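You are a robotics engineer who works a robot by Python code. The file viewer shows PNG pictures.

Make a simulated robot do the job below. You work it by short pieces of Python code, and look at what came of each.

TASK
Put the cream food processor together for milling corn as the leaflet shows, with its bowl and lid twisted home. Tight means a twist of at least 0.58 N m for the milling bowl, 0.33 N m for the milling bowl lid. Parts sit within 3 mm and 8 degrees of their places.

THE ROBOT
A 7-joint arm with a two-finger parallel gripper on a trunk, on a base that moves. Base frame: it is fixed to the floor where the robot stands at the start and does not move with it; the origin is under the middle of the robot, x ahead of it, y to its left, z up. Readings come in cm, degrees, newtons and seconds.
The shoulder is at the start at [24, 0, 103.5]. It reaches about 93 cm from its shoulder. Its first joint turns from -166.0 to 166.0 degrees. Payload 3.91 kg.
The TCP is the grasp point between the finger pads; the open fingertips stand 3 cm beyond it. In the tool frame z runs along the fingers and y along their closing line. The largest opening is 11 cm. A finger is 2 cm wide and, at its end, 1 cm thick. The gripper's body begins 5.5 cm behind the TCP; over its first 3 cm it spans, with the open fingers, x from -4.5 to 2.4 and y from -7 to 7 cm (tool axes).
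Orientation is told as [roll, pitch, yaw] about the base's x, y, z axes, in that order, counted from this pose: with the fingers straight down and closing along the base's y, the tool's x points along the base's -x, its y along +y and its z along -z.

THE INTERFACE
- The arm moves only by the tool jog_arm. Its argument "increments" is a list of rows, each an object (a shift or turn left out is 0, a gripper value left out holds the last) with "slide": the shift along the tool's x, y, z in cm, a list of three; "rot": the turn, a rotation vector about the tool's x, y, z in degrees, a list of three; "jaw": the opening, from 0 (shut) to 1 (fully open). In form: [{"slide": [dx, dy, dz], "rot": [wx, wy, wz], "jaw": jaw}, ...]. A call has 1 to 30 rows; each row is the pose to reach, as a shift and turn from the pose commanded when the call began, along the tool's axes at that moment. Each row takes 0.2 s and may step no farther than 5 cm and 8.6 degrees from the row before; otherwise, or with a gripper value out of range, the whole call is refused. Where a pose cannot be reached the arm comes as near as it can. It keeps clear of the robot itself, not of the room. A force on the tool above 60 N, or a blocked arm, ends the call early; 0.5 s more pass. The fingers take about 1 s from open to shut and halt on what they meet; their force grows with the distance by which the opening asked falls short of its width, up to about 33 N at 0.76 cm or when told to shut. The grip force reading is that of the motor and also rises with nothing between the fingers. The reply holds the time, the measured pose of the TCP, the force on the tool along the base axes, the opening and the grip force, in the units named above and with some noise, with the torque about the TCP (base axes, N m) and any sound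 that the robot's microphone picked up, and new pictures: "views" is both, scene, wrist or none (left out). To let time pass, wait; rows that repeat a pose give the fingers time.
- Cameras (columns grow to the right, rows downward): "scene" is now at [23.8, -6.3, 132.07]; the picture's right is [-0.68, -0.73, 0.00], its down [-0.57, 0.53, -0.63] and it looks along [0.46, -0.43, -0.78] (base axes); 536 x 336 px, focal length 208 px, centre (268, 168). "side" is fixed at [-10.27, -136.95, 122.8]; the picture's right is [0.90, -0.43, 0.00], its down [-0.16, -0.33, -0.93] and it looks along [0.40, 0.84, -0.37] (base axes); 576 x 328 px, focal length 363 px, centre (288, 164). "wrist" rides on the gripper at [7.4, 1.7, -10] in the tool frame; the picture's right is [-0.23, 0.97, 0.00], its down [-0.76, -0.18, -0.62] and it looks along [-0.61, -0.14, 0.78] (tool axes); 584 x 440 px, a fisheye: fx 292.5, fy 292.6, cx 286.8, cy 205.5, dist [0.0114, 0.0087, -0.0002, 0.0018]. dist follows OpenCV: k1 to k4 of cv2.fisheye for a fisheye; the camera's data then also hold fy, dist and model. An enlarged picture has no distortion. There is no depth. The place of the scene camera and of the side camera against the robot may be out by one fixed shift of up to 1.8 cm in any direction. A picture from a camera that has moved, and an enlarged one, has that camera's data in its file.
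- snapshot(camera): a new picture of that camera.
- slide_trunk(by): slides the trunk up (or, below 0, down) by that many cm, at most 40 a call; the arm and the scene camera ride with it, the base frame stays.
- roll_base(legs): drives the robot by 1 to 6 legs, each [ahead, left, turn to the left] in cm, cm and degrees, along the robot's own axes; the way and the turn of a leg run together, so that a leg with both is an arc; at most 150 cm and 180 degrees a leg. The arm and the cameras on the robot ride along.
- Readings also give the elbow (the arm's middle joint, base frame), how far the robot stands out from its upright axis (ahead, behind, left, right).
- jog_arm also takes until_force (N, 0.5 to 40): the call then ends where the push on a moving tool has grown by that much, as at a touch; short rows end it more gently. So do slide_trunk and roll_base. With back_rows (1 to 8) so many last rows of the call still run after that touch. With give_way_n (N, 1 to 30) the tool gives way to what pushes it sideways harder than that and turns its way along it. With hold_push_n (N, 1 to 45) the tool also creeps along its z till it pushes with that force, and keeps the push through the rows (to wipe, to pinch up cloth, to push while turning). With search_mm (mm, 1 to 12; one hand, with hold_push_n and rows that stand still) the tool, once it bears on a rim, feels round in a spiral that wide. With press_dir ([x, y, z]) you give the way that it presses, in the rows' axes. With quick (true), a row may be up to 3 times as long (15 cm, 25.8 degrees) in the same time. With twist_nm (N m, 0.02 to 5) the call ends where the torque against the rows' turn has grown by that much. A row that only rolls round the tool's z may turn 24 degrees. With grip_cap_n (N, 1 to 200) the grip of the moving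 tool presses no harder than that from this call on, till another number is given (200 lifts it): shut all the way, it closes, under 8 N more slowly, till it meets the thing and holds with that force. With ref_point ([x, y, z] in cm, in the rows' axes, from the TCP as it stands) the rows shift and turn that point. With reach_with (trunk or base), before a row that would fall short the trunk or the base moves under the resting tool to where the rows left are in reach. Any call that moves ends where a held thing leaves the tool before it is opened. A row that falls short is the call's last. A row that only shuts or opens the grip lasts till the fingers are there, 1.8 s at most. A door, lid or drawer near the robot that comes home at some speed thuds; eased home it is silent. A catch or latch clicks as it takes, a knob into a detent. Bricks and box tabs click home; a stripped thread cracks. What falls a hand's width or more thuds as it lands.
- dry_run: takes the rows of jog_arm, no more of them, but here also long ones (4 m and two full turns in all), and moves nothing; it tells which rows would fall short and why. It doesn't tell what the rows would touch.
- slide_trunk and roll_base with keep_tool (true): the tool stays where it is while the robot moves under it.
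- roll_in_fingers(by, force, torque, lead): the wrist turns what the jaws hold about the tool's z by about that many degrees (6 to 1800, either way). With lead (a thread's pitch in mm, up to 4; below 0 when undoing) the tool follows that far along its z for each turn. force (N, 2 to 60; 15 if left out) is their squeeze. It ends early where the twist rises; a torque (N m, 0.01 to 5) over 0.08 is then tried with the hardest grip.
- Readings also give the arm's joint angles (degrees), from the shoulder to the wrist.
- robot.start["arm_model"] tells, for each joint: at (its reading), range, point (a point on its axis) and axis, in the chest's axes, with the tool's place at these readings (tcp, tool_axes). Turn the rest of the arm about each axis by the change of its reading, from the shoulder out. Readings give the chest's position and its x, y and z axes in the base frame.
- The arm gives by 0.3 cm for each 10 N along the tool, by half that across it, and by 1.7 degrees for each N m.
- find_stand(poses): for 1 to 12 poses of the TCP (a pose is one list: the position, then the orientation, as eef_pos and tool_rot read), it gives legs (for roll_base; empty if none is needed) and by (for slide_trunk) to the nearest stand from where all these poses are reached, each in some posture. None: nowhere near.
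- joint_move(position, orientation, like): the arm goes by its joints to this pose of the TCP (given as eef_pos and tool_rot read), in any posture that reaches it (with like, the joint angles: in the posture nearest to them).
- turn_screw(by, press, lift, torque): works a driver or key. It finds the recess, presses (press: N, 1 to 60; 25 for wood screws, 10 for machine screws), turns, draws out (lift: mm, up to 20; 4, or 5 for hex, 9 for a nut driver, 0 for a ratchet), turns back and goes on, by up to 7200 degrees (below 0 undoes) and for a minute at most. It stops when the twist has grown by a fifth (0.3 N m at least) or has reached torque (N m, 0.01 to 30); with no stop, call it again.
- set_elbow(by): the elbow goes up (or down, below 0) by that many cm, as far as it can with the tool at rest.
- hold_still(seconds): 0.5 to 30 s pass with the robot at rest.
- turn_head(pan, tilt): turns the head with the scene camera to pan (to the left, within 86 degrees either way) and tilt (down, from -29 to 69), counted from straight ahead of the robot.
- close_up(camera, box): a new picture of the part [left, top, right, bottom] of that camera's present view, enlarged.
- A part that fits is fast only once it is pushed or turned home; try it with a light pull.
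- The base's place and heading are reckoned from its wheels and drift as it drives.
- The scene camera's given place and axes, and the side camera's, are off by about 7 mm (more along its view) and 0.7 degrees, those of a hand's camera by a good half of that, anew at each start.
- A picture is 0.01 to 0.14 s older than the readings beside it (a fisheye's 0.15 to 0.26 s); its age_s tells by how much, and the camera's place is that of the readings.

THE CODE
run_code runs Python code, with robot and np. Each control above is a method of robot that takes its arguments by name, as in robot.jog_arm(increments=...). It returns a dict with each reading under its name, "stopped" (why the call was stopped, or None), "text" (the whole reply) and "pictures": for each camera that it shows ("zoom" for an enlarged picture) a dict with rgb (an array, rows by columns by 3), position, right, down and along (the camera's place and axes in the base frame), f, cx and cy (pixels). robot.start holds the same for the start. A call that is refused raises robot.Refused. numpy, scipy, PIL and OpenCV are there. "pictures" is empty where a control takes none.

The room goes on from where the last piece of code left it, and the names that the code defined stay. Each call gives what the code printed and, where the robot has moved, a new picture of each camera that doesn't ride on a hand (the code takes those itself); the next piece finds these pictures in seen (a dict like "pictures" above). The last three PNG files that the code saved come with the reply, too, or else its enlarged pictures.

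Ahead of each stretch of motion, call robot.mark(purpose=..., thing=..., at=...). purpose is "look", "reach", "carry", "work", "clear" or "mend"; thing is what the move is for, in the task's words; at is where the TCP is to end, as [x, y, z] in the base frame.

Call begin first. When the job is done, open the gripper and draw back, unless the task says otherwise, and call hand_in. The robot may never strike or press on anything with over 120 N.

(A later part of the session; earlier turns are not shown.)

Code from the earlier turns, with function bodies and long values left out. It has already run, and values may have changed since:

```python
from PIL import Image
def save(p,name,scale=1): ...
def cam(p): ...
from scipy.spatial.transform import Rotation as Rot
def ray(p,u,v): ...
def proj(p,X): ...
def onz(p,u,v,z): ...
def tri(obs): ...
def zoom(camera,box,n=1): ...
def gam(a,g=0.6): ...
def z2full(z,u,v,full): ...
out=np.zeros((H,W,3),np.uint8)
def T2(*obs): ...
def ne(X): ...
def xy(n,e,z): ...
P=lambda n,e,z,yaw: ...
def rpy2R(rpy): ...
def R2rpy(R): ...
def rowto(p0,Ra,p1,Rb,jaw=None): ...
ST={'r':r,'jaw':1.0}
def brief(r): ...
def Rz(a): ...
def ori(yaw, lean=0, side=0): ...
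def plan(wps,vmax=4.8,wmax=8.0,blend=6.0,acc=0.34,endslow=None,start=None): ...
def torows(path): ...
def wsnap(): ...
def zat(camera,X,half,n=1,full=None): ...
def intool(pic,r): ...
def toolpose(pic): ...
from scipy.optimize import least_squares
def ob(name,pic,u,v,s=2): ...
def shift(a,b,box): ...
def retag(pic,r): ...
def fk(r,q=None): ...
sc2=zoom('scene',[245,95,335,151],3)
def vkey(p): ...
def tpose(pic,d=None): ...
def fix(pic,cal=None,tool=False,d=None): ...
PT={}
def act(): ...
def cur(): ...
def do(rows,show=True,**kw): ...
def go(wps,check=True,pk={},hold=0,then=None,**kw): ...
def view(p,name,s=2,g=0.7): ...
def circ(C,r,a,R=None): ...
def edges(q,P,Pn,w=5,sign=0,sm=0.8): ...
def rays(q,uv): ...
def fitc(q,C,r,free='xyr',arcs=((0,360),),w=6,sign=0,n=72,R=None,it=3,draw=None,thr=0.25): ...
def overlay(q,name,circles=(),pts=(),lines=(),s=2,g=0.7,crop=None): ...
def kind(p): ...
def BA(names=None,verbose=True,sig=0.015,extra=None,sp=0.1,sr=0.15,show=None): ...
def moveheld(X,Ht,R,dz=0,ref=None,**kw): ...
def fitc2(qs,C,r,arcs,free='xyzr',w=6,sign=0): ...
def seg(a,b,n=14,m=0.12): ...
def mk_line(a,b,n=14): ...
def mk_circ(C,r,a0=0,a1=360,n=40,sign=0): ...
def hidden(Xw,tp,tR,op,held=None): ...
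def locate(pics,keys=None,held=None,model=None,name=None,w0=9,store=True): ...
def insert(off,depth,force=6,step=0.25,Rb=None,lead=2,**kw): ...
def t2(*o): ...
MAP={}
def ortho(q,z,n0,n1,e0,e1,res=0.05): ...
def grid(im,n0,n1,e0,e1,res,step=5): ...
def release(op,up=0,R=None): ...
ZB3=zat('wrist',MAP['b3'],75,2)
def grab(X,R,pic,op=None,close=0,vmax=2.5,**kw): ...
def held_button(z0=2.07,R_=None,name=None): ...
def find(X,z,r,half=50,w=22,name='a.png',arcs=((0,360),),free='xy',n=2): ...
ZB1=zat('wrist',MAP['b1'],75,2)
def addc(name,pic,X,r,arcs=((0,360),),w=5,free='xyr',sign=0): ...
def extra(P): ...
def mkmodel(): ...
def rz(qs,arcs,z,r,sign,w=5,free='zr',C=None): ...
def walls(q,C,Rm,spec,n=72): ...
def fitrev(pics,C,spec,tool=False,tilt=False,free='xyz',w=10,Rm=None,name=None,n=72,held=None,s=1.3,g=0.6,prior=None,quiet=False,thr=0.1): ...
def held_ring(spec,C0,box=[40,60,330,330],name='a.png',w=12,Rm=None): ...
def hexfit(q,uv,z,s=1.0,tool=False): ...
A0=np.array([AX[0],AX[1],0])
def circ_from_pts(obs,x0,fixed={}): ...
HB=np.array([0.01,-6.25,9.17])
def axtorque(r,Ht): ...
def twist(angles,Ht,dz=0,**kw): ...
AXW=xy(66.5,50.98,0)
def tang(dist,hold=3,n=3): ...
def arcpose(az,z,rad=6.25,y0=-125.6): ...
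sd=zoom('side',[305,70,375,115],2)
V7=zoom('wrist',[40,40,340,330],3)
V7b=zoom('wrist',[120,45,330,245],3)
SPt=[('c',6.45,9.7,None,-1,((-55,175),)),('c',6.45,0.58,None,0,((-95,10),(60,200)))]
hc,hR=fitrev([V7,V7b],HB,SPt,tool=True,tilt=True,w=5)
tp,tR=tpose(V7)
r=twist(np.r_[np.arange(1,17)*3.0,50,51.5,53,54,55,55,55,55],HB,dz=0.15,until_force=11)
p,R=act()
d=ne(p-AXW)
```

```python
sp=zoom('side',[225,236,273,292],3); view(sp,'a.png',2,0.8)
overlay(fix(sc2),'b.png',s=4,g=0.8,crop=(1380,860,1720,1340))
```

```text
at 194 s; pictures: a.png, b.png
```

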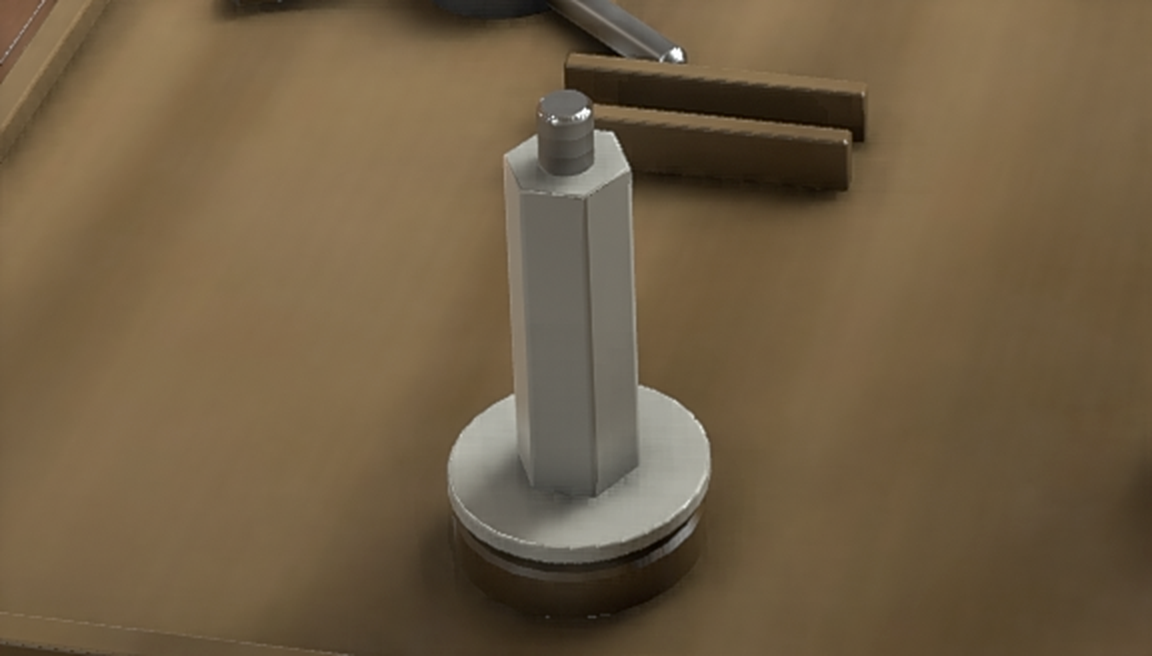

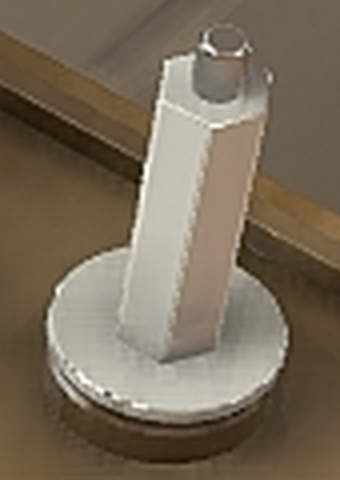

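```python
q=fix(sp); print('top',ne(PT['spin']) if 'spin' in PT else None)
for h in (87.2,87.35,87.5): c,R_,a=hexfit(q,[(504,156),(521,191),(586,196),(632,169),(613,132)],h,2)
x=circ_from_pts([(sp,2,[(448,470),(711,458),(580,548),(500,535),(680,520),(650,390),(490,405)])],[*PT['spin'][:2],82.3,2],fixed={'x':PT['spin'][0],'y':PT['spin'][1]})
c,R_,a=hexfit(q,[(504,156),(521,191),(586,196),(632,169),(613,132)],87.35,2)
yaws=[(a+30+60*k)-125 for k in range(1,6)]; print(yaws)
ysp=min(yaws,key=lambda y:abs(y-85))
robot.mark(purpose='clear',thing='milling bowl',at=list(xy(60.3,51,105)))
release(2.4)
p,R=cur()
robot.mark(purpose='reach',thing='spindle',at=list(xy(57.05,-69.1,87.8)))
go([(p+[0,0,8],R,None),(xy(61,30,104),ori(60),None),(xy(62,-7,101),ori((55+ysp)/2),3.2),(xy(57.3,-64,99),ori(ysp),3.2),(xy(57.05,-69.1,94.5),ori(ysp),3.2)],pk=dict(vmax=4.95,acc=0.6,endslow=0.4),hold=3)
N1=zat('wrist',xy(57.05,-69.1,85),55,3); view(N1,'a.png',1.5,1.0)
sc=zat('scene',A0+[0,0,92],50,2); view(sc,'b.png',1.4,1.0)
```

```text
top [ 57.05  -69.137  88.273]
hex centre [ 56.992 -68.913] R 0.915 corner angle 0.9 rms 0.018
hex centre [ 57.057 -69.12 ] R 0.911 corner angle 0.9 rms 0.018
hex centre [ 57.121 -69.328] R 0.907 corner angle 0.9 rms 0.018
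[ 57.05  -69.137  82.2  ] 1.901 rms 0.046
hex centre [ 57.057 -69.12 ] R 0.911 corner angle 0.9 rms 0.018
[np.float64(-34.054835118602085), np.float64(25.945164881397915), np.float64(85.94516488139791), np.float64(145.9451648813979), np.float64(205.9451648813979)]
rows 31
t=198.6 ne=[ 60.849 -16.955 100.69 ] rot=[0.0, 0.0, 73.0] F=[-0.4, -0.3, -0.4] M=[0.0, -0.01, -0.02] open=3.15 grip=0.0 q=[-53.4, 108.8, 77.9, 135.3, 68.4, 84.9, -10.9] elb=[ 53.  19. 123.] chz=110.87 stop=None ["joints allow a turn about the tool's z of: [190.0, -160.0]"]
t=201.8 ne=[ 56.815 -68.989  94.63 ] rot=[-0.1, 0.1, 85.6] F=[0.0, -0.2, 0.5] M=[-0.01, 0.0, -0.02] open=3.15 grip=0.0 q=[41.5, 100.1, 102.0, 52.0, 74.9, 86.9, -32.5] elb=[ 54. -33. 116.] chz=110.61 stop=None ['mean force: [0.08, -0.42, 0.28]', "joints allow a turn about the tool's z of: [200.0, -140.0]"]
at 202 s; pictures: scene, side, a.png, b.png
```

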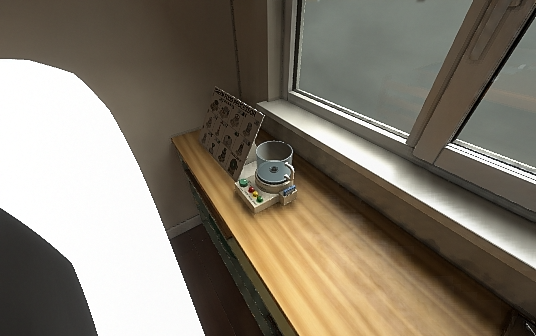

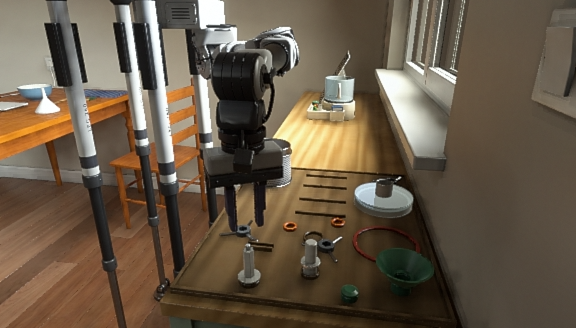

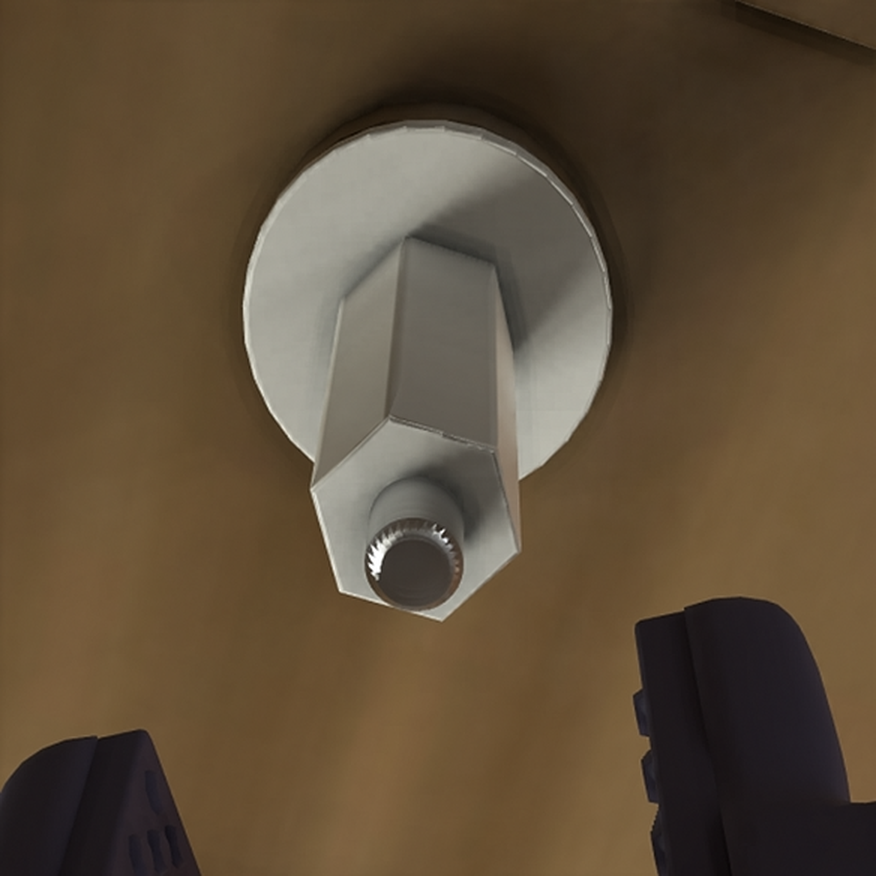

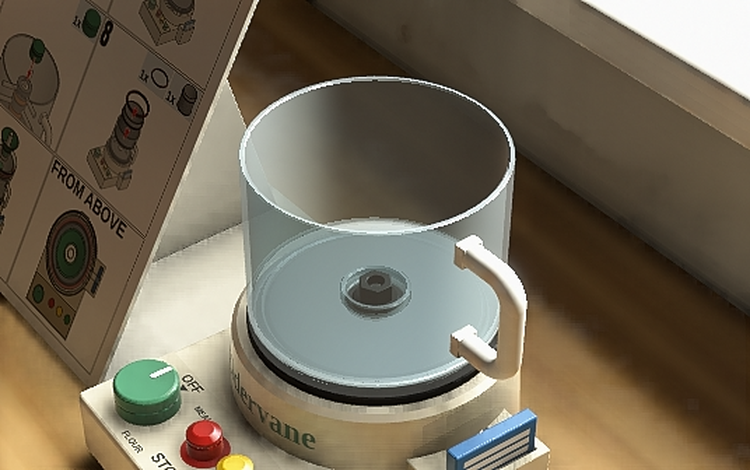

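```python
q=fix(N1)
c,RS,a=hexfit(q,[(391,417),(495,449),(521,553),(442,621),(340,590),(311,489)],87.35,1.5)
cf,rf,s=fitc(q,[c[0],c[1],82.15],1.9,'xyr',w=8,arcs=((-190,40),),sign=-1); print('flange',ne(cf),rf,s)
grab([c[0],c[1],87.7],ori(85+a),N1,op=2.8)
H=zoom('wrist',[225,70,345,220],3); view(H,'a.png',1.5,0.9); zg=act()[0][2]; print(zg)
```

```text
hex centre [ 56.882 -69.267] R 0.908 corner angle 0.1 rms 0.007
flange [ 56.888 -69.268  82.15 ] 1.9088972132407749 (0.5, 29, 44)
t=204.1 ne=[ 57.053 -69.311  87.69 ] rot=[-0.1, -0.1, 85.1] F=[-0.8, -0.2, -0.6] M=[0.0, 0.03, 0.02] open=1.53 grip=33.2 q=[42.4, 94.4, 104.3, 50.6, 77.4, 81.9, -31.5] elb=[ 55. -34. 112.] chz=110.61 stop=None ["joints allow a turn about the tool's z of: [200.0, -140.0]"]
87.61498701873931
at 204 s; pictures: scene, side, a.png
```

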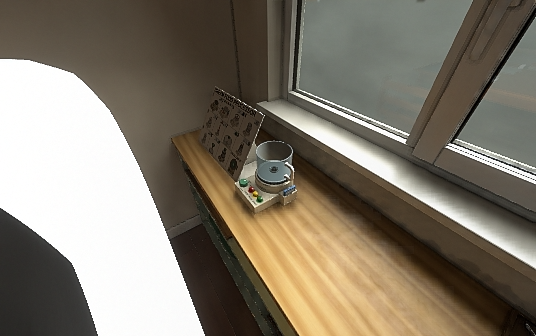

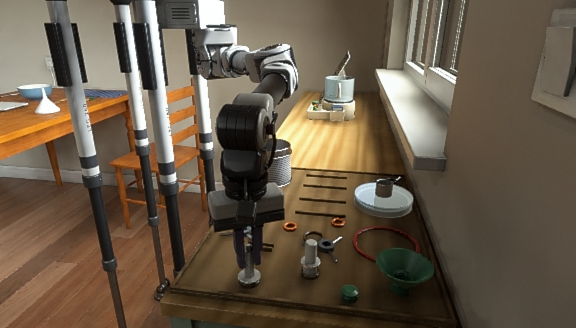

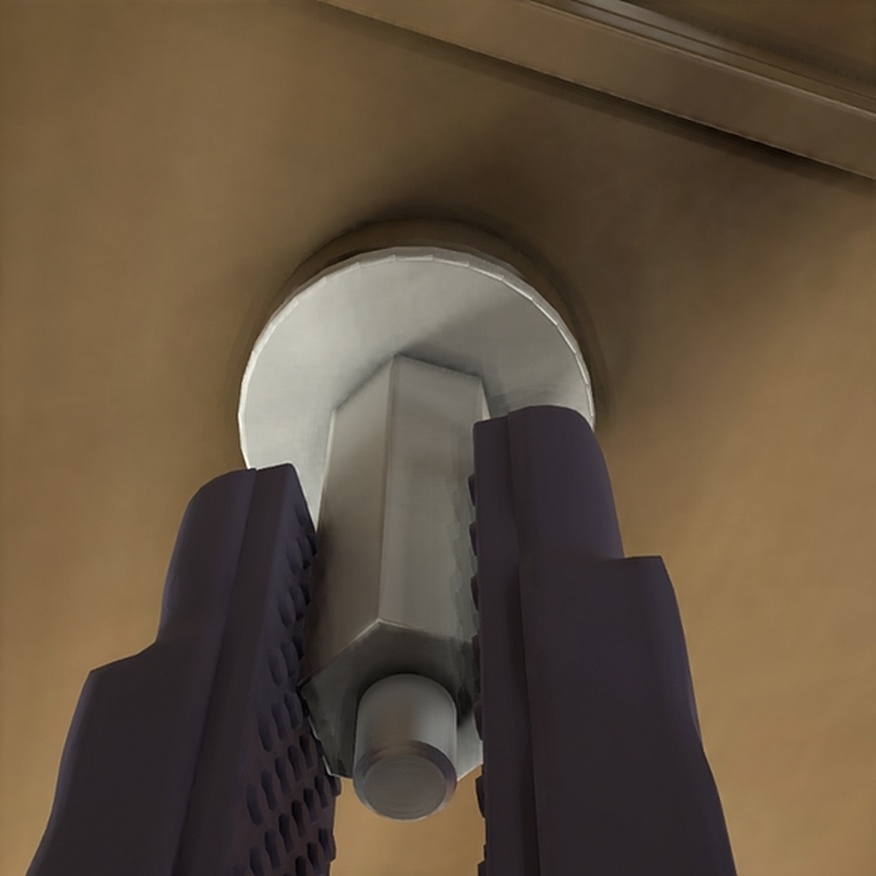

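```python
q=fix(H,tool=True)
hb,_,ha=hexfit(q,[(333,412),(395,352),(481,379)],5.4,1.5,tool=True)
print('top corners',[onz(q,u/1.5,v/1.5,0.27) for u,v in [(379,620),(301,688)]],'pin',onz(q,404/1.5,785/1.5,-0.66))
print(fitc(q,[0,0,5.6],1.9,'xy',w=8,arcs=((-80,70),),sign=-1))
HB=np.array([0.0,0,6.73])
robot.mark(purpose='carry',thing='spindle',at=list(xy(66.5,51,96.1)))
p,R=cur(); Rt=ori(85.2); T=AXW+[0,0,92.2]-Rt@HB
go([(p+[0,0,13],R,None),(xy(63,-7,105),Rt,None),(T+xy(0,-8,8.5),Rt,None),(T+[0,0,8.5],Rt,None),(T,Rt,None)],pk=dict(vmax=4.95,blend=4,acc=0.5,endslow=0.3),hold=3)
N2=zoom('wrist',[130,20,430,280],3); view(N2,'a.png',1.5,1.2)
```

```text
hex centre [-0.129  0.018] R 0.925 corner angle -0.2 rms 0.009
top corners [array([0.798, 0.023, 0.27 ]), array([ 0.325, -0.741,  0.27 ])] pin [-0.11   0.015 -0.66 ]
(array([-0.105,  0.025,  5.6  ]), np.float64(1.9), (0.26, 29, 30))
rows 33
t=208.0 ne=[ 63.792  -0.062 105.21 ] rot=[0.1, 0.2, 84.9] F=[0.3, 0.4, -1.0] M=[0.04, 0.01, -0.02] open=1.53 grip=32.9 q=[-78.6, 101.4, 69.5, 129.1, 67.9, 98.0, 6.0] elb=[ 40.  27. 119.] chz=110.89 stop=None ["joints allow a turn about the tool's z of: [170.0, -70.0]"]
t=211.3 ne=[66.737 50.929 98.9  ] rot=[0.1, 0.2, 84.9] F=[-0.6, 0.1, -0.6] M=[-0.03, 0.0, -0.02] open=1.53 grip=33.2 q=[-81.1, 97.0, 88.5, 46.5, 85.7, 96.0, 94.3] elb=[ 39.  28. 115.] chz=110.91 stop=None ['mean force: [-0.09, 0.54, -0.62]', "joints allow a turn about the tool's z of: [70.0, -270.0]"]
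at 211 s; pictures: scene, side, a.png
```

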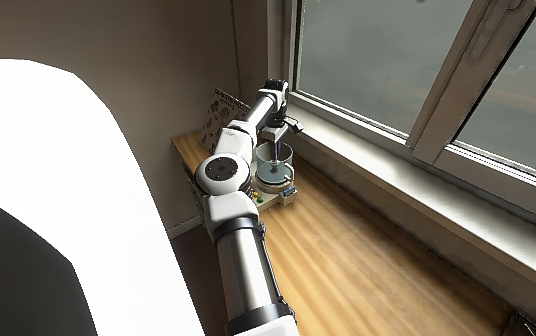

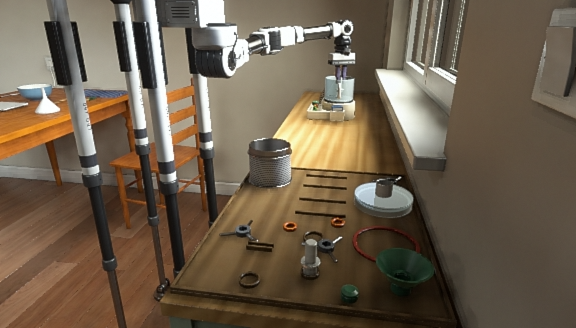

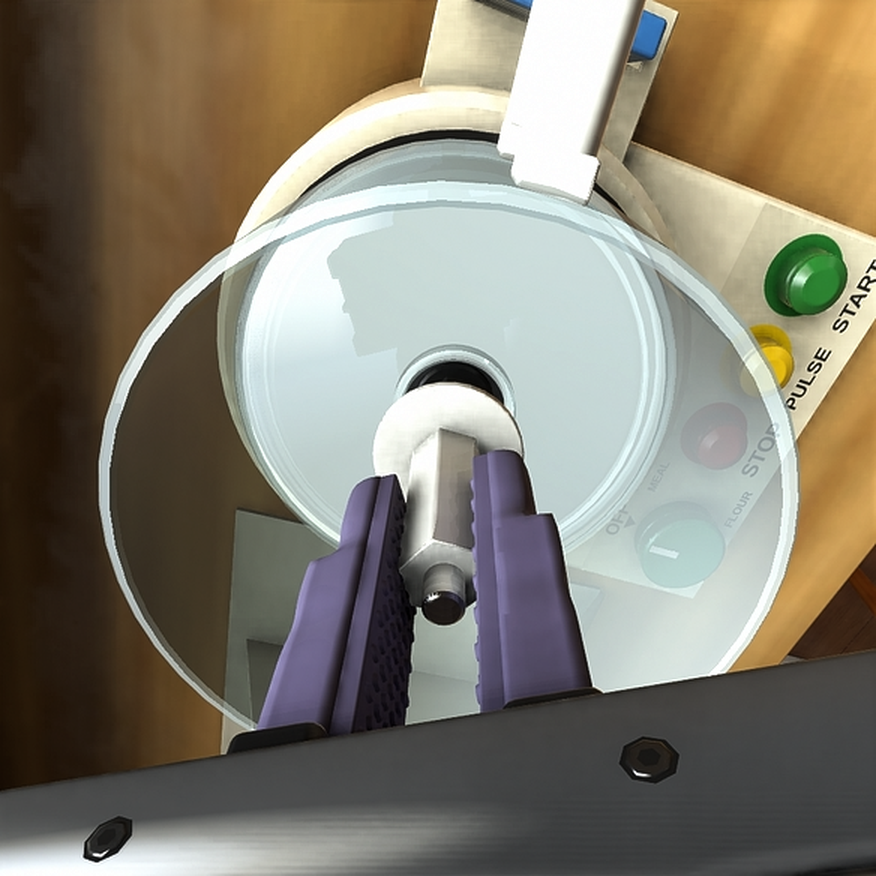

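```python
BOWLW=[('c',6.45,9.7,None,-1,((-100,215),)),('c',6.45,0.58,None,0,((-110,-60),(-30,10)))]
def bowl_axis(pic,held=None,name=None,w=6):
    c,Rb=fitrev([pic],AXW+[0,0,88.55],BOWLW[:1],w=w,name=name,g=1.2,held=held)
    return c
c=bowl_axis(N2,name='a.png')
fitrev([N2],c,BOWLW[:1],w=3,tilt=True); fitrev([N2],c,BOWLW,w=3,tilt=True)
Nc=zoom('wrist',[245,90,335,180],3); q=fix(Nc); d=[]
cf,rf,s=fitc(q,AXW+[0,0,89.12],1.25,'xy',w=8,arcs=((-130,-55),),sign=1,draw=d); print('coupling flange',ne(cf),s)
qt=fix(Nc,tool=True); cs,_,s=fitc(qt,[-0.11,0.02,5.6],1.9,'xy',w=5,arcs=((-80,70),),sign=0); print(cs,s)
HB=np.array([-0.115,0.02,6.73]); tp,tR=tpose(N2); print('spindle foot',ne(tp+tR@HB),R2rpy(tR))
overlay(q,'b.png',d,s=1.1,g=0.8)
```

```text
fitrev [66.498 51.143 88.601] tilt [0. 0.] sd [0.005 0.004 0.007] med 0.24 inl 34 37
fitrev [66.409 51.199 88.61 ] tilt [0.554 0.43 ] sd [0.018 0.034 0.008 0.213 0.149] med 0.22 inl 35 36
fitrev [66.485 51.09  88.602] tilt [-0.26  0.37] sd [0.012 0.006 0.008 0.053 0.102] med 0.32 inl 46 54
coupling flange [66.504 50.984 89.12 ] (0.45, 11, 14)
[-0.097  0.024  5.6  ] (0.35, 26, 30)
spindle foot [66.623 51.053 92.082] [ 0.059  0.199 85.071]
at 211 s; pictures: a.png, b.png
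```

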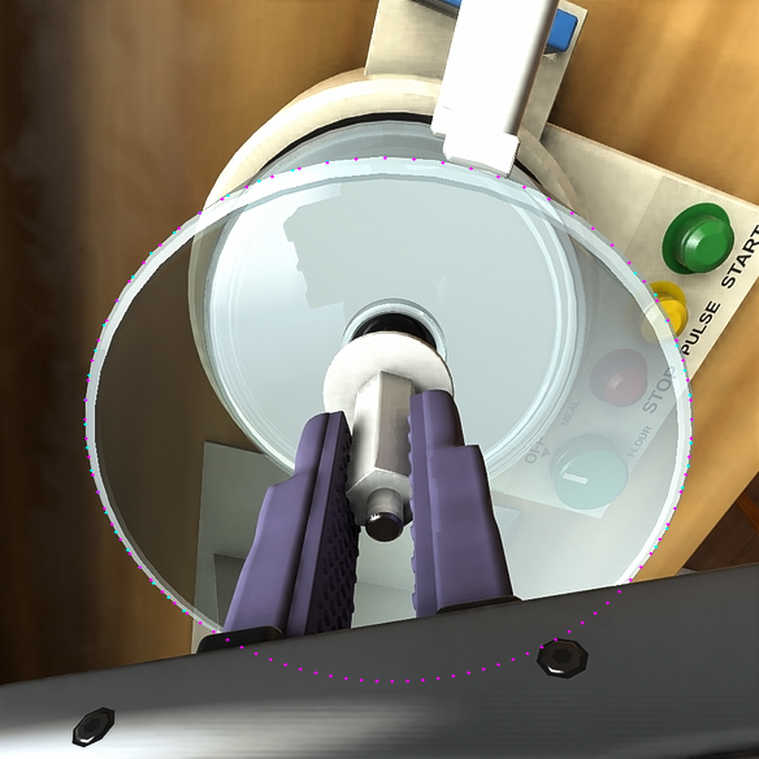

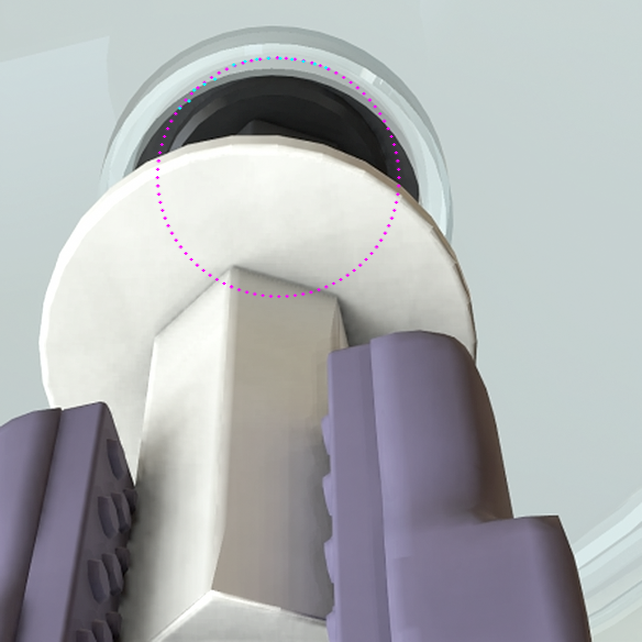

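```python
cc,rr,s=fitc(q,xy(66.49,51.11,89.97),1.5,'xyr',w=8,arcs=((-175,-10),),sign=1); print('collar',ne(cc),rr,s)
print('hex corner',ne(onz(q,252/1.1,121/1.1,89.4)))
ax=(np.array(cc[:2])+xy(66.49,51.11,0)[:2])/2 if np.linalg.norm(cc[:2]-xy(66.49,51.11,0)[:2])<0.15 else xy(66.49,51.11,0)[:2]
off=ax-(tp+tR@HB)[:2]; print(ne([*off,0]))
insert(off,3.6,force=15,step=0.25)
N3=zoom('wrist',[130,20,430,280],3); c=bowl_axis(N3); tp,tR=tpose(N3); print('spindle foot rel bowl foot',ne(tp+tR@HB-c))
sd=zoom('side',[315,80,363,112],3); view(sd,'a.png',1.6,1.2)
```

```text
collar [66.489 51.14  89.97 ] 1.497841879044508 (0.11, 26, 27)
hex corner [66.96  50.371 89.4  ]
[-0.134  0.072  0.   ]
t=215.2 ne=[66.648 50.952 96.22 ] rot=[0.0, 0.1, 84.9] F=[-0.2, 0.0, 2.4] M=[-0.02, 0.04, -0.02] open=1.53 grip=33.2 q=[-81.8, 95.0, 89.4, 48.0, 86.5, 93.8, 93.7] elb=[ 39.  28. 114.] chz=110.9 stop=stopped in row 15: the force on the tool changed by as much as was asked; the commanded pose now lies on the row's line, as far along as the tool got ["joints allow a turn about the tool's z of: [70.0, -260.0]", "stopped in row 15: the force on the tool changed by as much as was asked; the commanded pose now lies on the row's line, as far along as the tool got"]
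went [-0.13  -0.004 -2.631]
fitrev [66.333 51.015 88.66 ] tilt [0. 0.] sd [0.005 0.003 0.008] med 0.32 inl 24 28
spindle foot rel bowl foot [0.042 0.013 0.854]
at 215 s; pictures: scene, side, a.png
```

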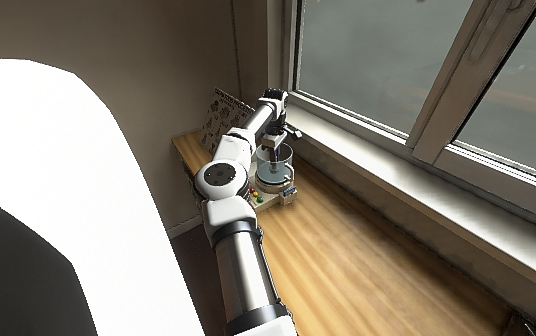

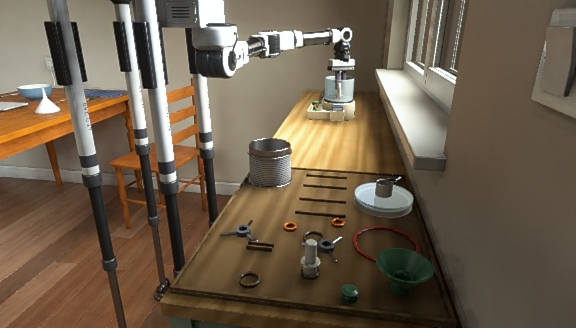

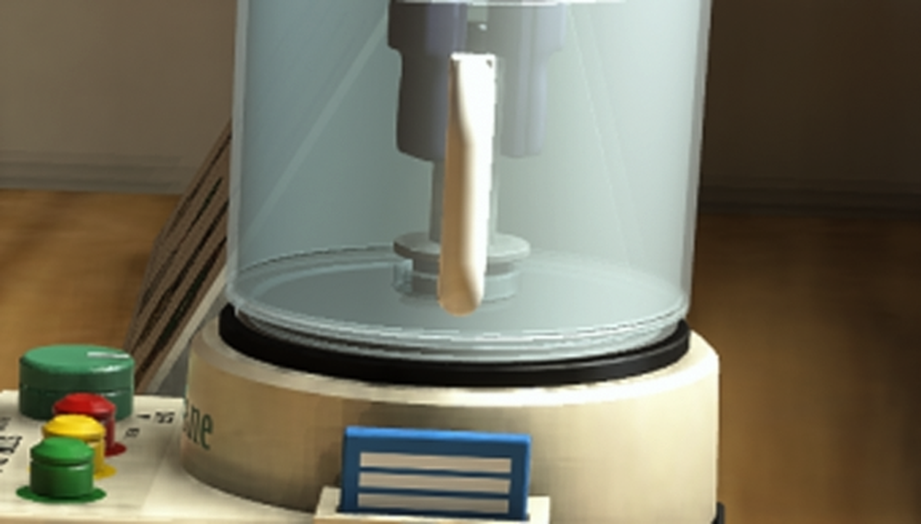

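```python
o=np.clip(out.astype(float)/np.array([100,82,68])*235,0,255).astype(np.uint8)
Image.fromarray(o[490:865,480:1180]).resize((1400,750),Image.LANCZOS).save('a.png')
view(ZB1,'b.png',1.3,1.0)
view(ZB3,'c.png',1.3,0.55)
```

```text
at 215 s; pictures: a.png, b.png, c.png
```

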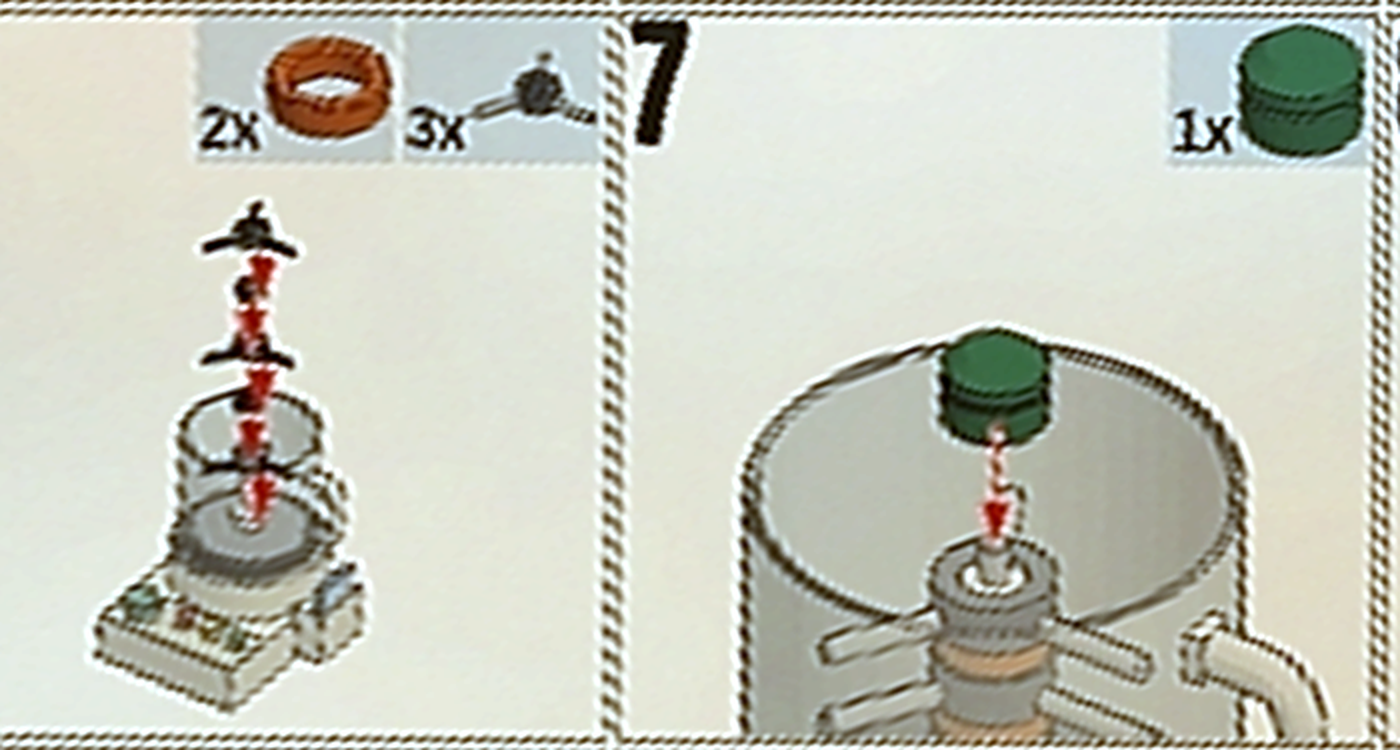

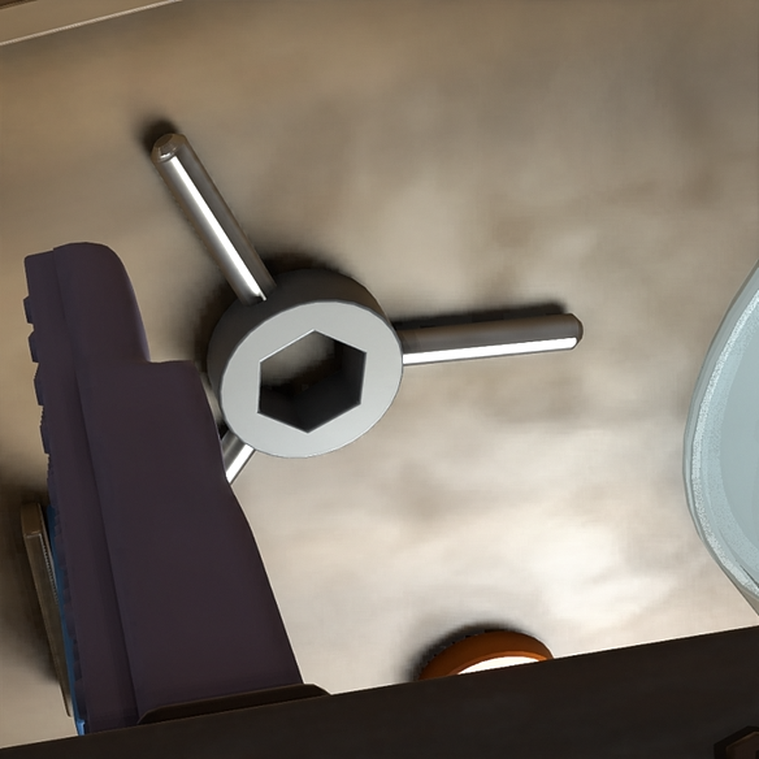

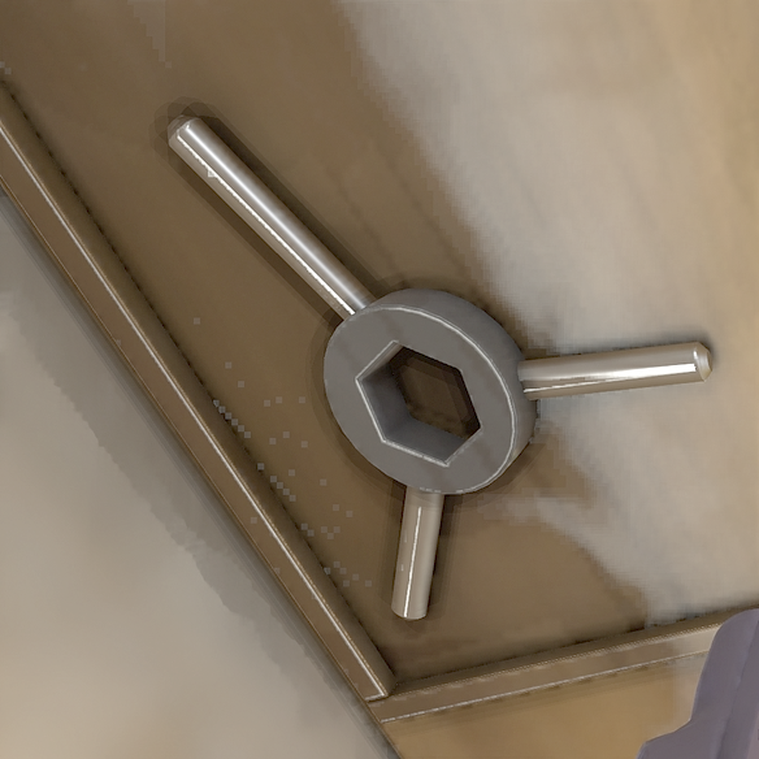

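```python
ZH=82.08
def armang(q,c,uvs,s):
    o=[]
    for u,v in uvs:
        d=ne(onz(q,u/s,v/s,81.48)-c); o.append((round(np.degrees(np.arctan2(d[1],d[0]))%360,1),round(np.hypot(d[0],d[1]),2)))
    print('arms',o)
c1,RH,a1=hexfit(fix(ZB1),[(314,330),(366,353),(361,405),(308,432),(258,411),(261,361)],ZH,1.3); armang(fix(ZB1),c1,[(166,143),(580,330)],1.3)
print(fitc(fix(ZB1),c1,1.6,'xyr',w=5,sign=-1))
c3,_,a3=hexfit(fix(ZB3),[(397,342),(458,370),(482,429),(446,464),(385,440),(358,381)],ZH,1.3); armang(fix(ZB3),c3,[(180,128),(710,361),(410,615)],1.3)
MAP['b1']=c1; MAP['b3']=c3
psi=[(a1+30+60*k)%360 for k in range(6)]; print(psi)
```

```text
hex centre [ 51.475 -54.832] R 1.02 corner angle -7.2 rms 0.022
arms [(np.float64(202.9), np.float64(4.89)), (np.float64(85.2), np.float64(4.72))]
(array([ 10.713, -74.45 ,  82.08 ]), np.float64(1.5360335171387487), (0.21, 70, 71))
hex centre [ 84.213 -23.41 ] R 1.014 corner angle 23.2 rms 0.014
arms [(np.float64(291.4), np.float64(4.77)), (np.float64(173.6), np.float64(4.97)), (np.float64(54.2), np.float64(4.67))]
[np.float64(22.771277599323696), np.float64(82.7712775993237), np.float64(142.7712775993237), np.float64(202.7712775993237), np.float64(262.7712775993237), np.float64(322.7712775993237)]
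at 215 s; pictures: none, as the robot has not moved
```

```python
def dirn(psi): return xy(np.cos(np.radians(psi)),np.sin(np.radians(psi)),0)
robot.mark(purpose='clear',thing='spindle',at=list(xy(66.5,51,104)))
release(3.0)
p,R=cur(); G=MAP['b1']+0.6*dirn(82.8)
robot.mark(purpose='reach',thing='first beater',at=[G[0],G[1],84.1])
go([(p+[0,0,10],R,None),(xy(62,30,104),ori(78),None),(xy(61,-7,101),ori(65),4.4),(np.array([G[0],G[1],98])+xy(1,5,0),ori(47.8),4.4),(np.array([G[0],G[1],90]),ori(47.8),4.4)],pk=dict(vmax=4.95,acc=0.6,endslow=0.4,blend=5),hold=3)
def hexauto(pic,C,R_,ang,tool=False,w=8,name=None,edges_=range(6),up=1):
    """hexagon edge fit; ang = corner angle (ne frame, or tool frame)"""
    q=fix(pic,tool=tool); x=np.array([C[0],C[1],ang,R_],float); z=C[2]; op=ST['r']['opening']
    tp,tR=(np.zeros(3),np.eye(3)) if tool else tpose(pic)
    def pts(x,k,t,sc=1):
        a=np.radians(x[2]+(0 if tool else -35)+60*np.array([k,k+1])); c=np.stack([np.cos(a),np.sin(a),0*a],1)*x[3]*sc
        return np.array([x[0],x[1],z])+c[0]*(1-t[:,None])+c[1]*t[:,None]
    t=np.linspace(0.15,0.85,9)
    for ww in (w,max(w/2,3),2.5):
        L=[]
        for k in edges_:
            P=pts(x,k,t); uv,s=edges(q,P,pts(x,k,t,1.05),ww,0); m=(s>0.1)&~hidden(P,tp,tR,op)
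            u0=proj(q,P); tg=u0[-1]-u0[0]; n2=np.array([tg[1],-tg[0]])/np.linalg.norm(tg)
            if m.any(): L.append((k,t[m],uv[m],n2))
        sol=least_squares(lambda y: np.concatenate([(proj(q,pts(y,k,tt))-uv)@n2 for k,tt,uv,n2 in L]+[[(y[3]-R_)/0.02]]),x,loss='cauchy',f_scale=1.0); x=sol.x
    c=np.array([x[0],x[1],z]); f=np.abs(sol.fun)
    print('hexauto',c if tool else ne(c),'angle',x[2].round(1),'R',x[3].round(3),'med',np.median(f).round(2),'inl',int((f<1).sum()),len(f))
    if name: overlay(q,name,lines=[pts(x,k,np.array([0,1.])) for k in range(6)],s=1.0,g=0.7)
    return c,x[2]
def find_beater(X,ang,name='a.png'):
    pic=zat('wrist',X,45,3); q=fix(pic)
    c,rr,s=fitc(q,[X[0],X[1],ZH],1.54,'xy',w=20,it=4,sign=0); print('hub',ne(c),s)
    c,a=hexauto(pic,c,1.02,ang,w=6,name=name); return c,a,pic
c,a,BP=find_beater(MAP['b1'],-7.2)
```

```text
t=221.9 ne=[ 50.904 -54.218  90.2  ] rot=[0.0, 0.0, 47.6] F=[0.4, 0.4, 0.4] M=[0.0, 0.02, 0.01] open=4.31 grip=0.1 q=[17.3, 101.1, 99.5, 100.1, 80.6, 79.0, -18.1] elb=[ 63. -21. 117.] chz=110.71 stop=None ['mean force: [0.06, -0.24, -0.13]', "joints allow a turn about the tool's z of: [190.0, -160.0]"]
hub [ 51.75  -54.793  82.08 ] (1.7, 23, 63)
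hexauto [ 51.729 -54.751  82.08 ] angle -6.9 R 1.013 med 0.44 inl 50 55
at 222 s; pictures: scene, side, a.png
```

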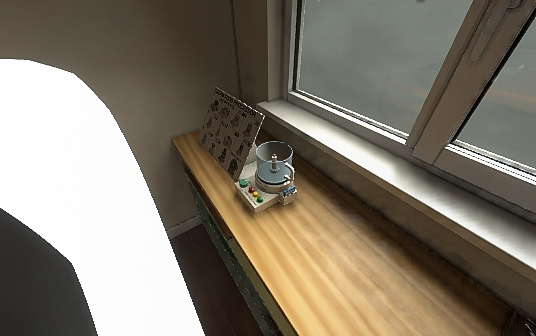

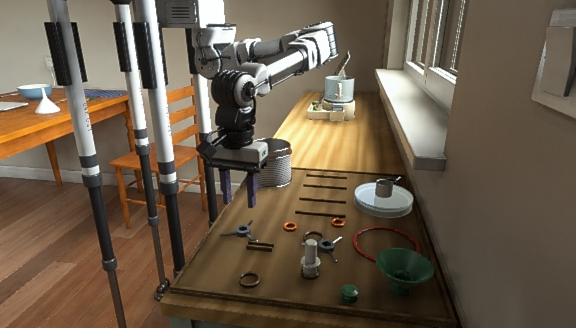

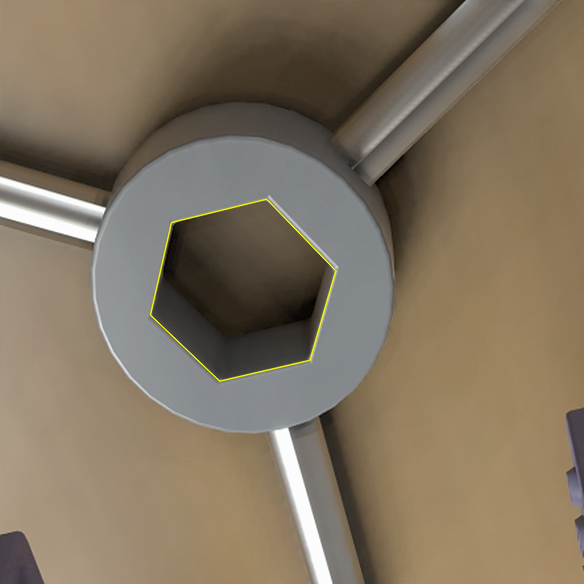

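```python
def blend(k=0.5):
    R=act()[1]; d=Rot.from_matrix(ST['Rc'].T@R).as_rotvec(); ST['Rc']=ST['Rc']@Rot.from_rotvec(d*k).as_matrix(); print('blend',np.degrees(d).round(2))
blend()
psi=a+90
G=c+0.6*dirn(psi)
grab([G[0],G[1],84.1],ori(psi-35),BP,op=4.2)
def held_beater(x0,name='a.png',zt=None,ang=30):
    zt=act()[0][2]-ZH if zt is None else zt
    H=zoom('wrist',[220,85,340,205],3); q=fix(H,tool=True)
    c,rr,s=fitc(q,[x0,0,zt],1.54,'xy',w=14,it=4,arcs=((-50,50),(140,220))); print('hub',c,s,'size',fitc(q,c,1.54,'xyz',w=3,arcs=((-50,50),(140,220))))
    c,a=hexauto(H,c,1.015,ang,tool=True,w=6,name=name); return c,a
hc,ha=held_beater(0.6)
```

```text
blend [ 0.07 -0.09  0.16]
t=224.1 ne=[ 51.733 -54.321  83.92 ] rot=[0.2, 0.3, 47.9] F=[-0.6, 0.4, -0.1] M=[0.01, -0.03, -0.02] open=3.09 grip=33.6 q=[18.1, 96.2, 104.7, 98.3, 85.7, 74.4, -17.7] elb=[ 63. -21. 114.] chz=110.71 stop=None ["joints allow a turn about the tool's z of: [190.0, -150.0]"]
hub [0.626 0.029 1.822] (0.5, 27, 35) size (array([0.612, 0.018, 1.844]), np.float64(1.54), (0.29, 32, 35))
hexauto [0.646 0.034 1.822] angle 30.1 R 1.001 med 0.48 inl 44 55
at 224 s; pictures: scene, side, a.png
```

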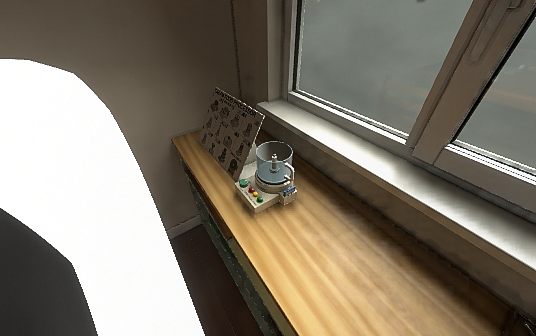

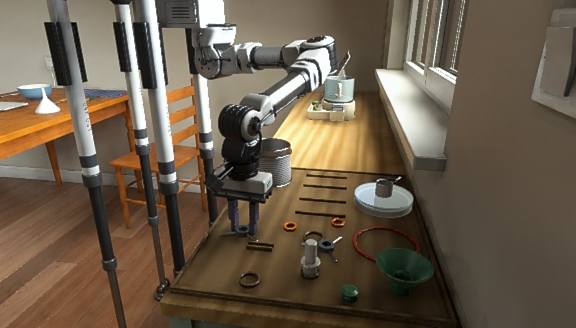

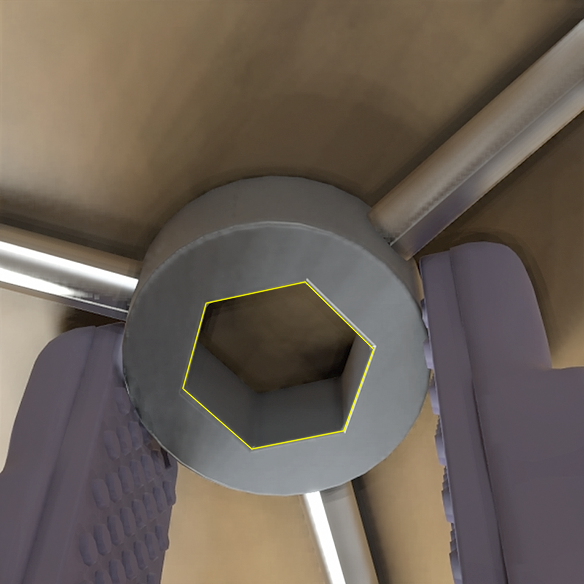

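```python
HB=np.array([0.63,0.025,3.03])
robot.mark(purpose='carry',thing='first beater',at=list(xy(66,51.3,93.8)))
p,R=cur(); Rt=ori(115.2+(ha-30)); T=AXW+xy(0,0.05,98.2)-Rt@HB
go([(p+[0,0,14],R,None),(xy(62,-7,103),ori(80),None),(T+[0,0,3.5],Rt,None),(T,Rt,None)],pk=dict(vmax=4.95,blend=4,acc=0.5,endslow=0.25),hold=3)
def spindle_axis(held,name='a.png',zf=90.72,rf=1.9,arcs=None):
    P1=zoom('wrist',[130,20,430,280],3); c=bowl_axis(P1,held=held)
    P2=zat('wrist',np.array([c[0],c[1],93.0]),50,3)
    yaw=R2rpy(tpose(P2)[1])[2]; arcs=arcs or ((yaw+180-80,yaw+180+80),)
    cf,_=fitrev([P2],[c[0],c[1],c[2]-88.55+zf],[('o',rf,0,-0.18,0,arcs)],w=5,free='xy',held=held,name=name,g=1.3,s=1.1)
    return c,cf,P2
c,cf,P2=spindle_axis([(0.63,0,1.54,1.83,3.03)])
tp,tR=tpose(P2); print('held',ne(tp+tR@HB),R2rpy(tR))
```

```text
t=230.2 ne=[ 66.359  51.47  101.01 ] rot=[0.0, 0.1, 115.0] F=[-0.5, 0.2, -0.4] M=[0.01, -0.04, 0.01] open=3.09 grip=32.6 q=[-80.3, 98.5, 87.9, 44.0, 85.6, 97.6, 66.0] elb=[ 40.  28. 116.] chz=111.09 stop=None ['mean force: [-0.07, -0.09, 0.09]', "joints allow a turn about the tool's z of: [100.0, -240.0]"]
fitrev [66.401 51.076 88.573] tilt [0. 0.] sd [0.005 0.005 0.01 ] med 0.29 inl 37 40
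fitrev [66.424 51.087 90.743] tilt [0. 0.] sd [0.002 0.002] med 0.24 inl 28 32
held [66.762 51.1   97.894] [  0.127  -0.064 114.969]
at 230 s; pictures: scene, side, a.png
```

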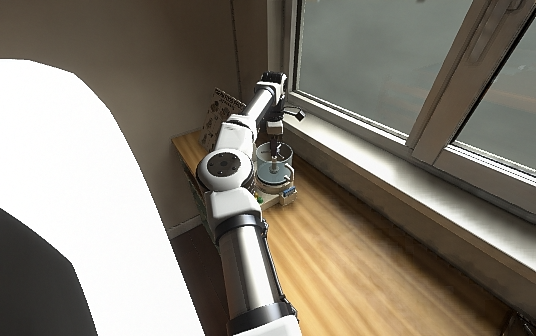

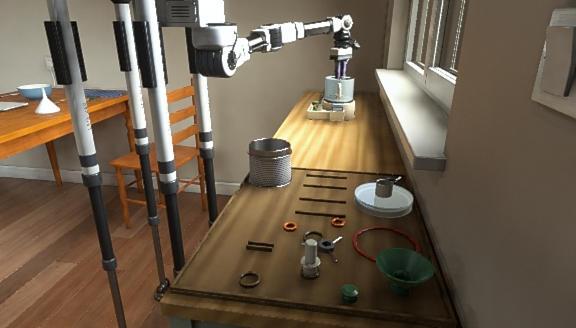

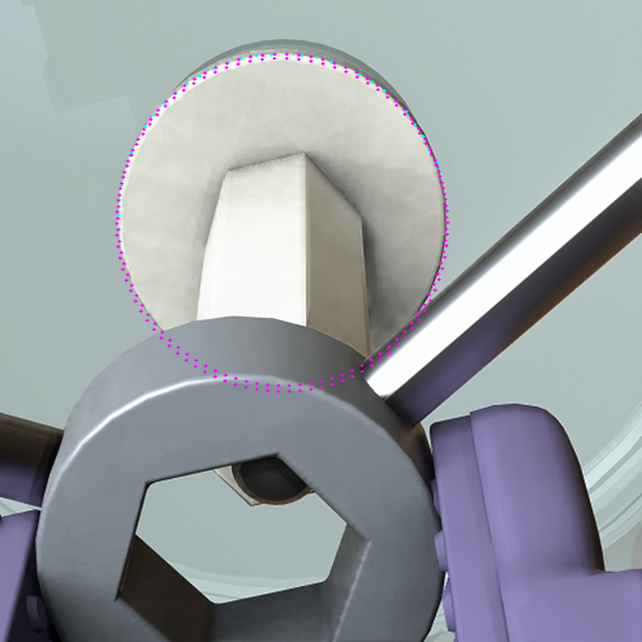

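```python
q=fix(P2)
hb,_,sa=hexfit(q,[(226,171),(303,152),(361,220)],90.76,1.1)
print('top far corner',ne(onz(q,253/1.1,504/1.1,95.9)-cf),'pin far edge',ne(onz(q,277/1.1,505/1.1,96.75)-cf))
off=(cf-(tp+tR@HB)); print(ne(off))
blend()
r=insert(off,1.6,force=5,step=0.3,lead=3)
if not r['stopped']:
    r=insert([0,0],6.0,force=6,step=0.45)
print('beater bottom',act()[0][2]-3.03)
view(zoom('wrist',[170,50,400,230],2),'a.png',1.1,1.1)
```

```text
hex centre [66.455 51.101] R 0.94 corner angle -2.0 rms 0.021
top far corner [-0.407  0.715  5.157] pin far edge [-0.263  0.251  6.007]
[-0.338 -0.013 -7.15 ]
blend [-0.05 -0.01  0.28]
t=231.9 ne=[65.987 51.478 99.43 ] rot=[0.1, 0.1, 115.0] F=[-0.5, 0.5, 0.1] M=[0.03, 0.02, -0.03] open=3.09 grip=32.9 q=[-81.6, 97.3, 88.3, 46.4, 85.9, 96.3, 65.1] elb=[ 39.  28. 116.] chz=111.09 stop=None ["joints allow a turn about the tool's z of: [100.0, -240.0]"]
went [-0.274 -0.092 -1.613]
t=235.4 ne=[65.979 51.228 93.8  ] rot=[0.0, 0.1, 115.0] F=[-0.4, 1.4, 0.8] M=[0.01, 0.0, 0.0] open=3.09 grip=33.5 q=[-82.9, 93.1, 90.1, 49.1, 87.6, 92.0, 63.8] elb=[ 38.  28. 113.] chz=111.08 stop=stopped in row 14: the force on the tool changed by as much as was asked; the commanded pose now lies on the row's line, as far along as the tool got ["joints allow a turn about the tool's z of: [100.0, -230.0]", "stopped in row 14: the force on the tool changed by as much as was asked; the commanded pose now lies on the row's line, as far along as the tool got"]
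went [-0.071 -0.067 -5.508]
beater bottom 90.8409590597269
at 235 s; pictures: scene, side, a.png
```

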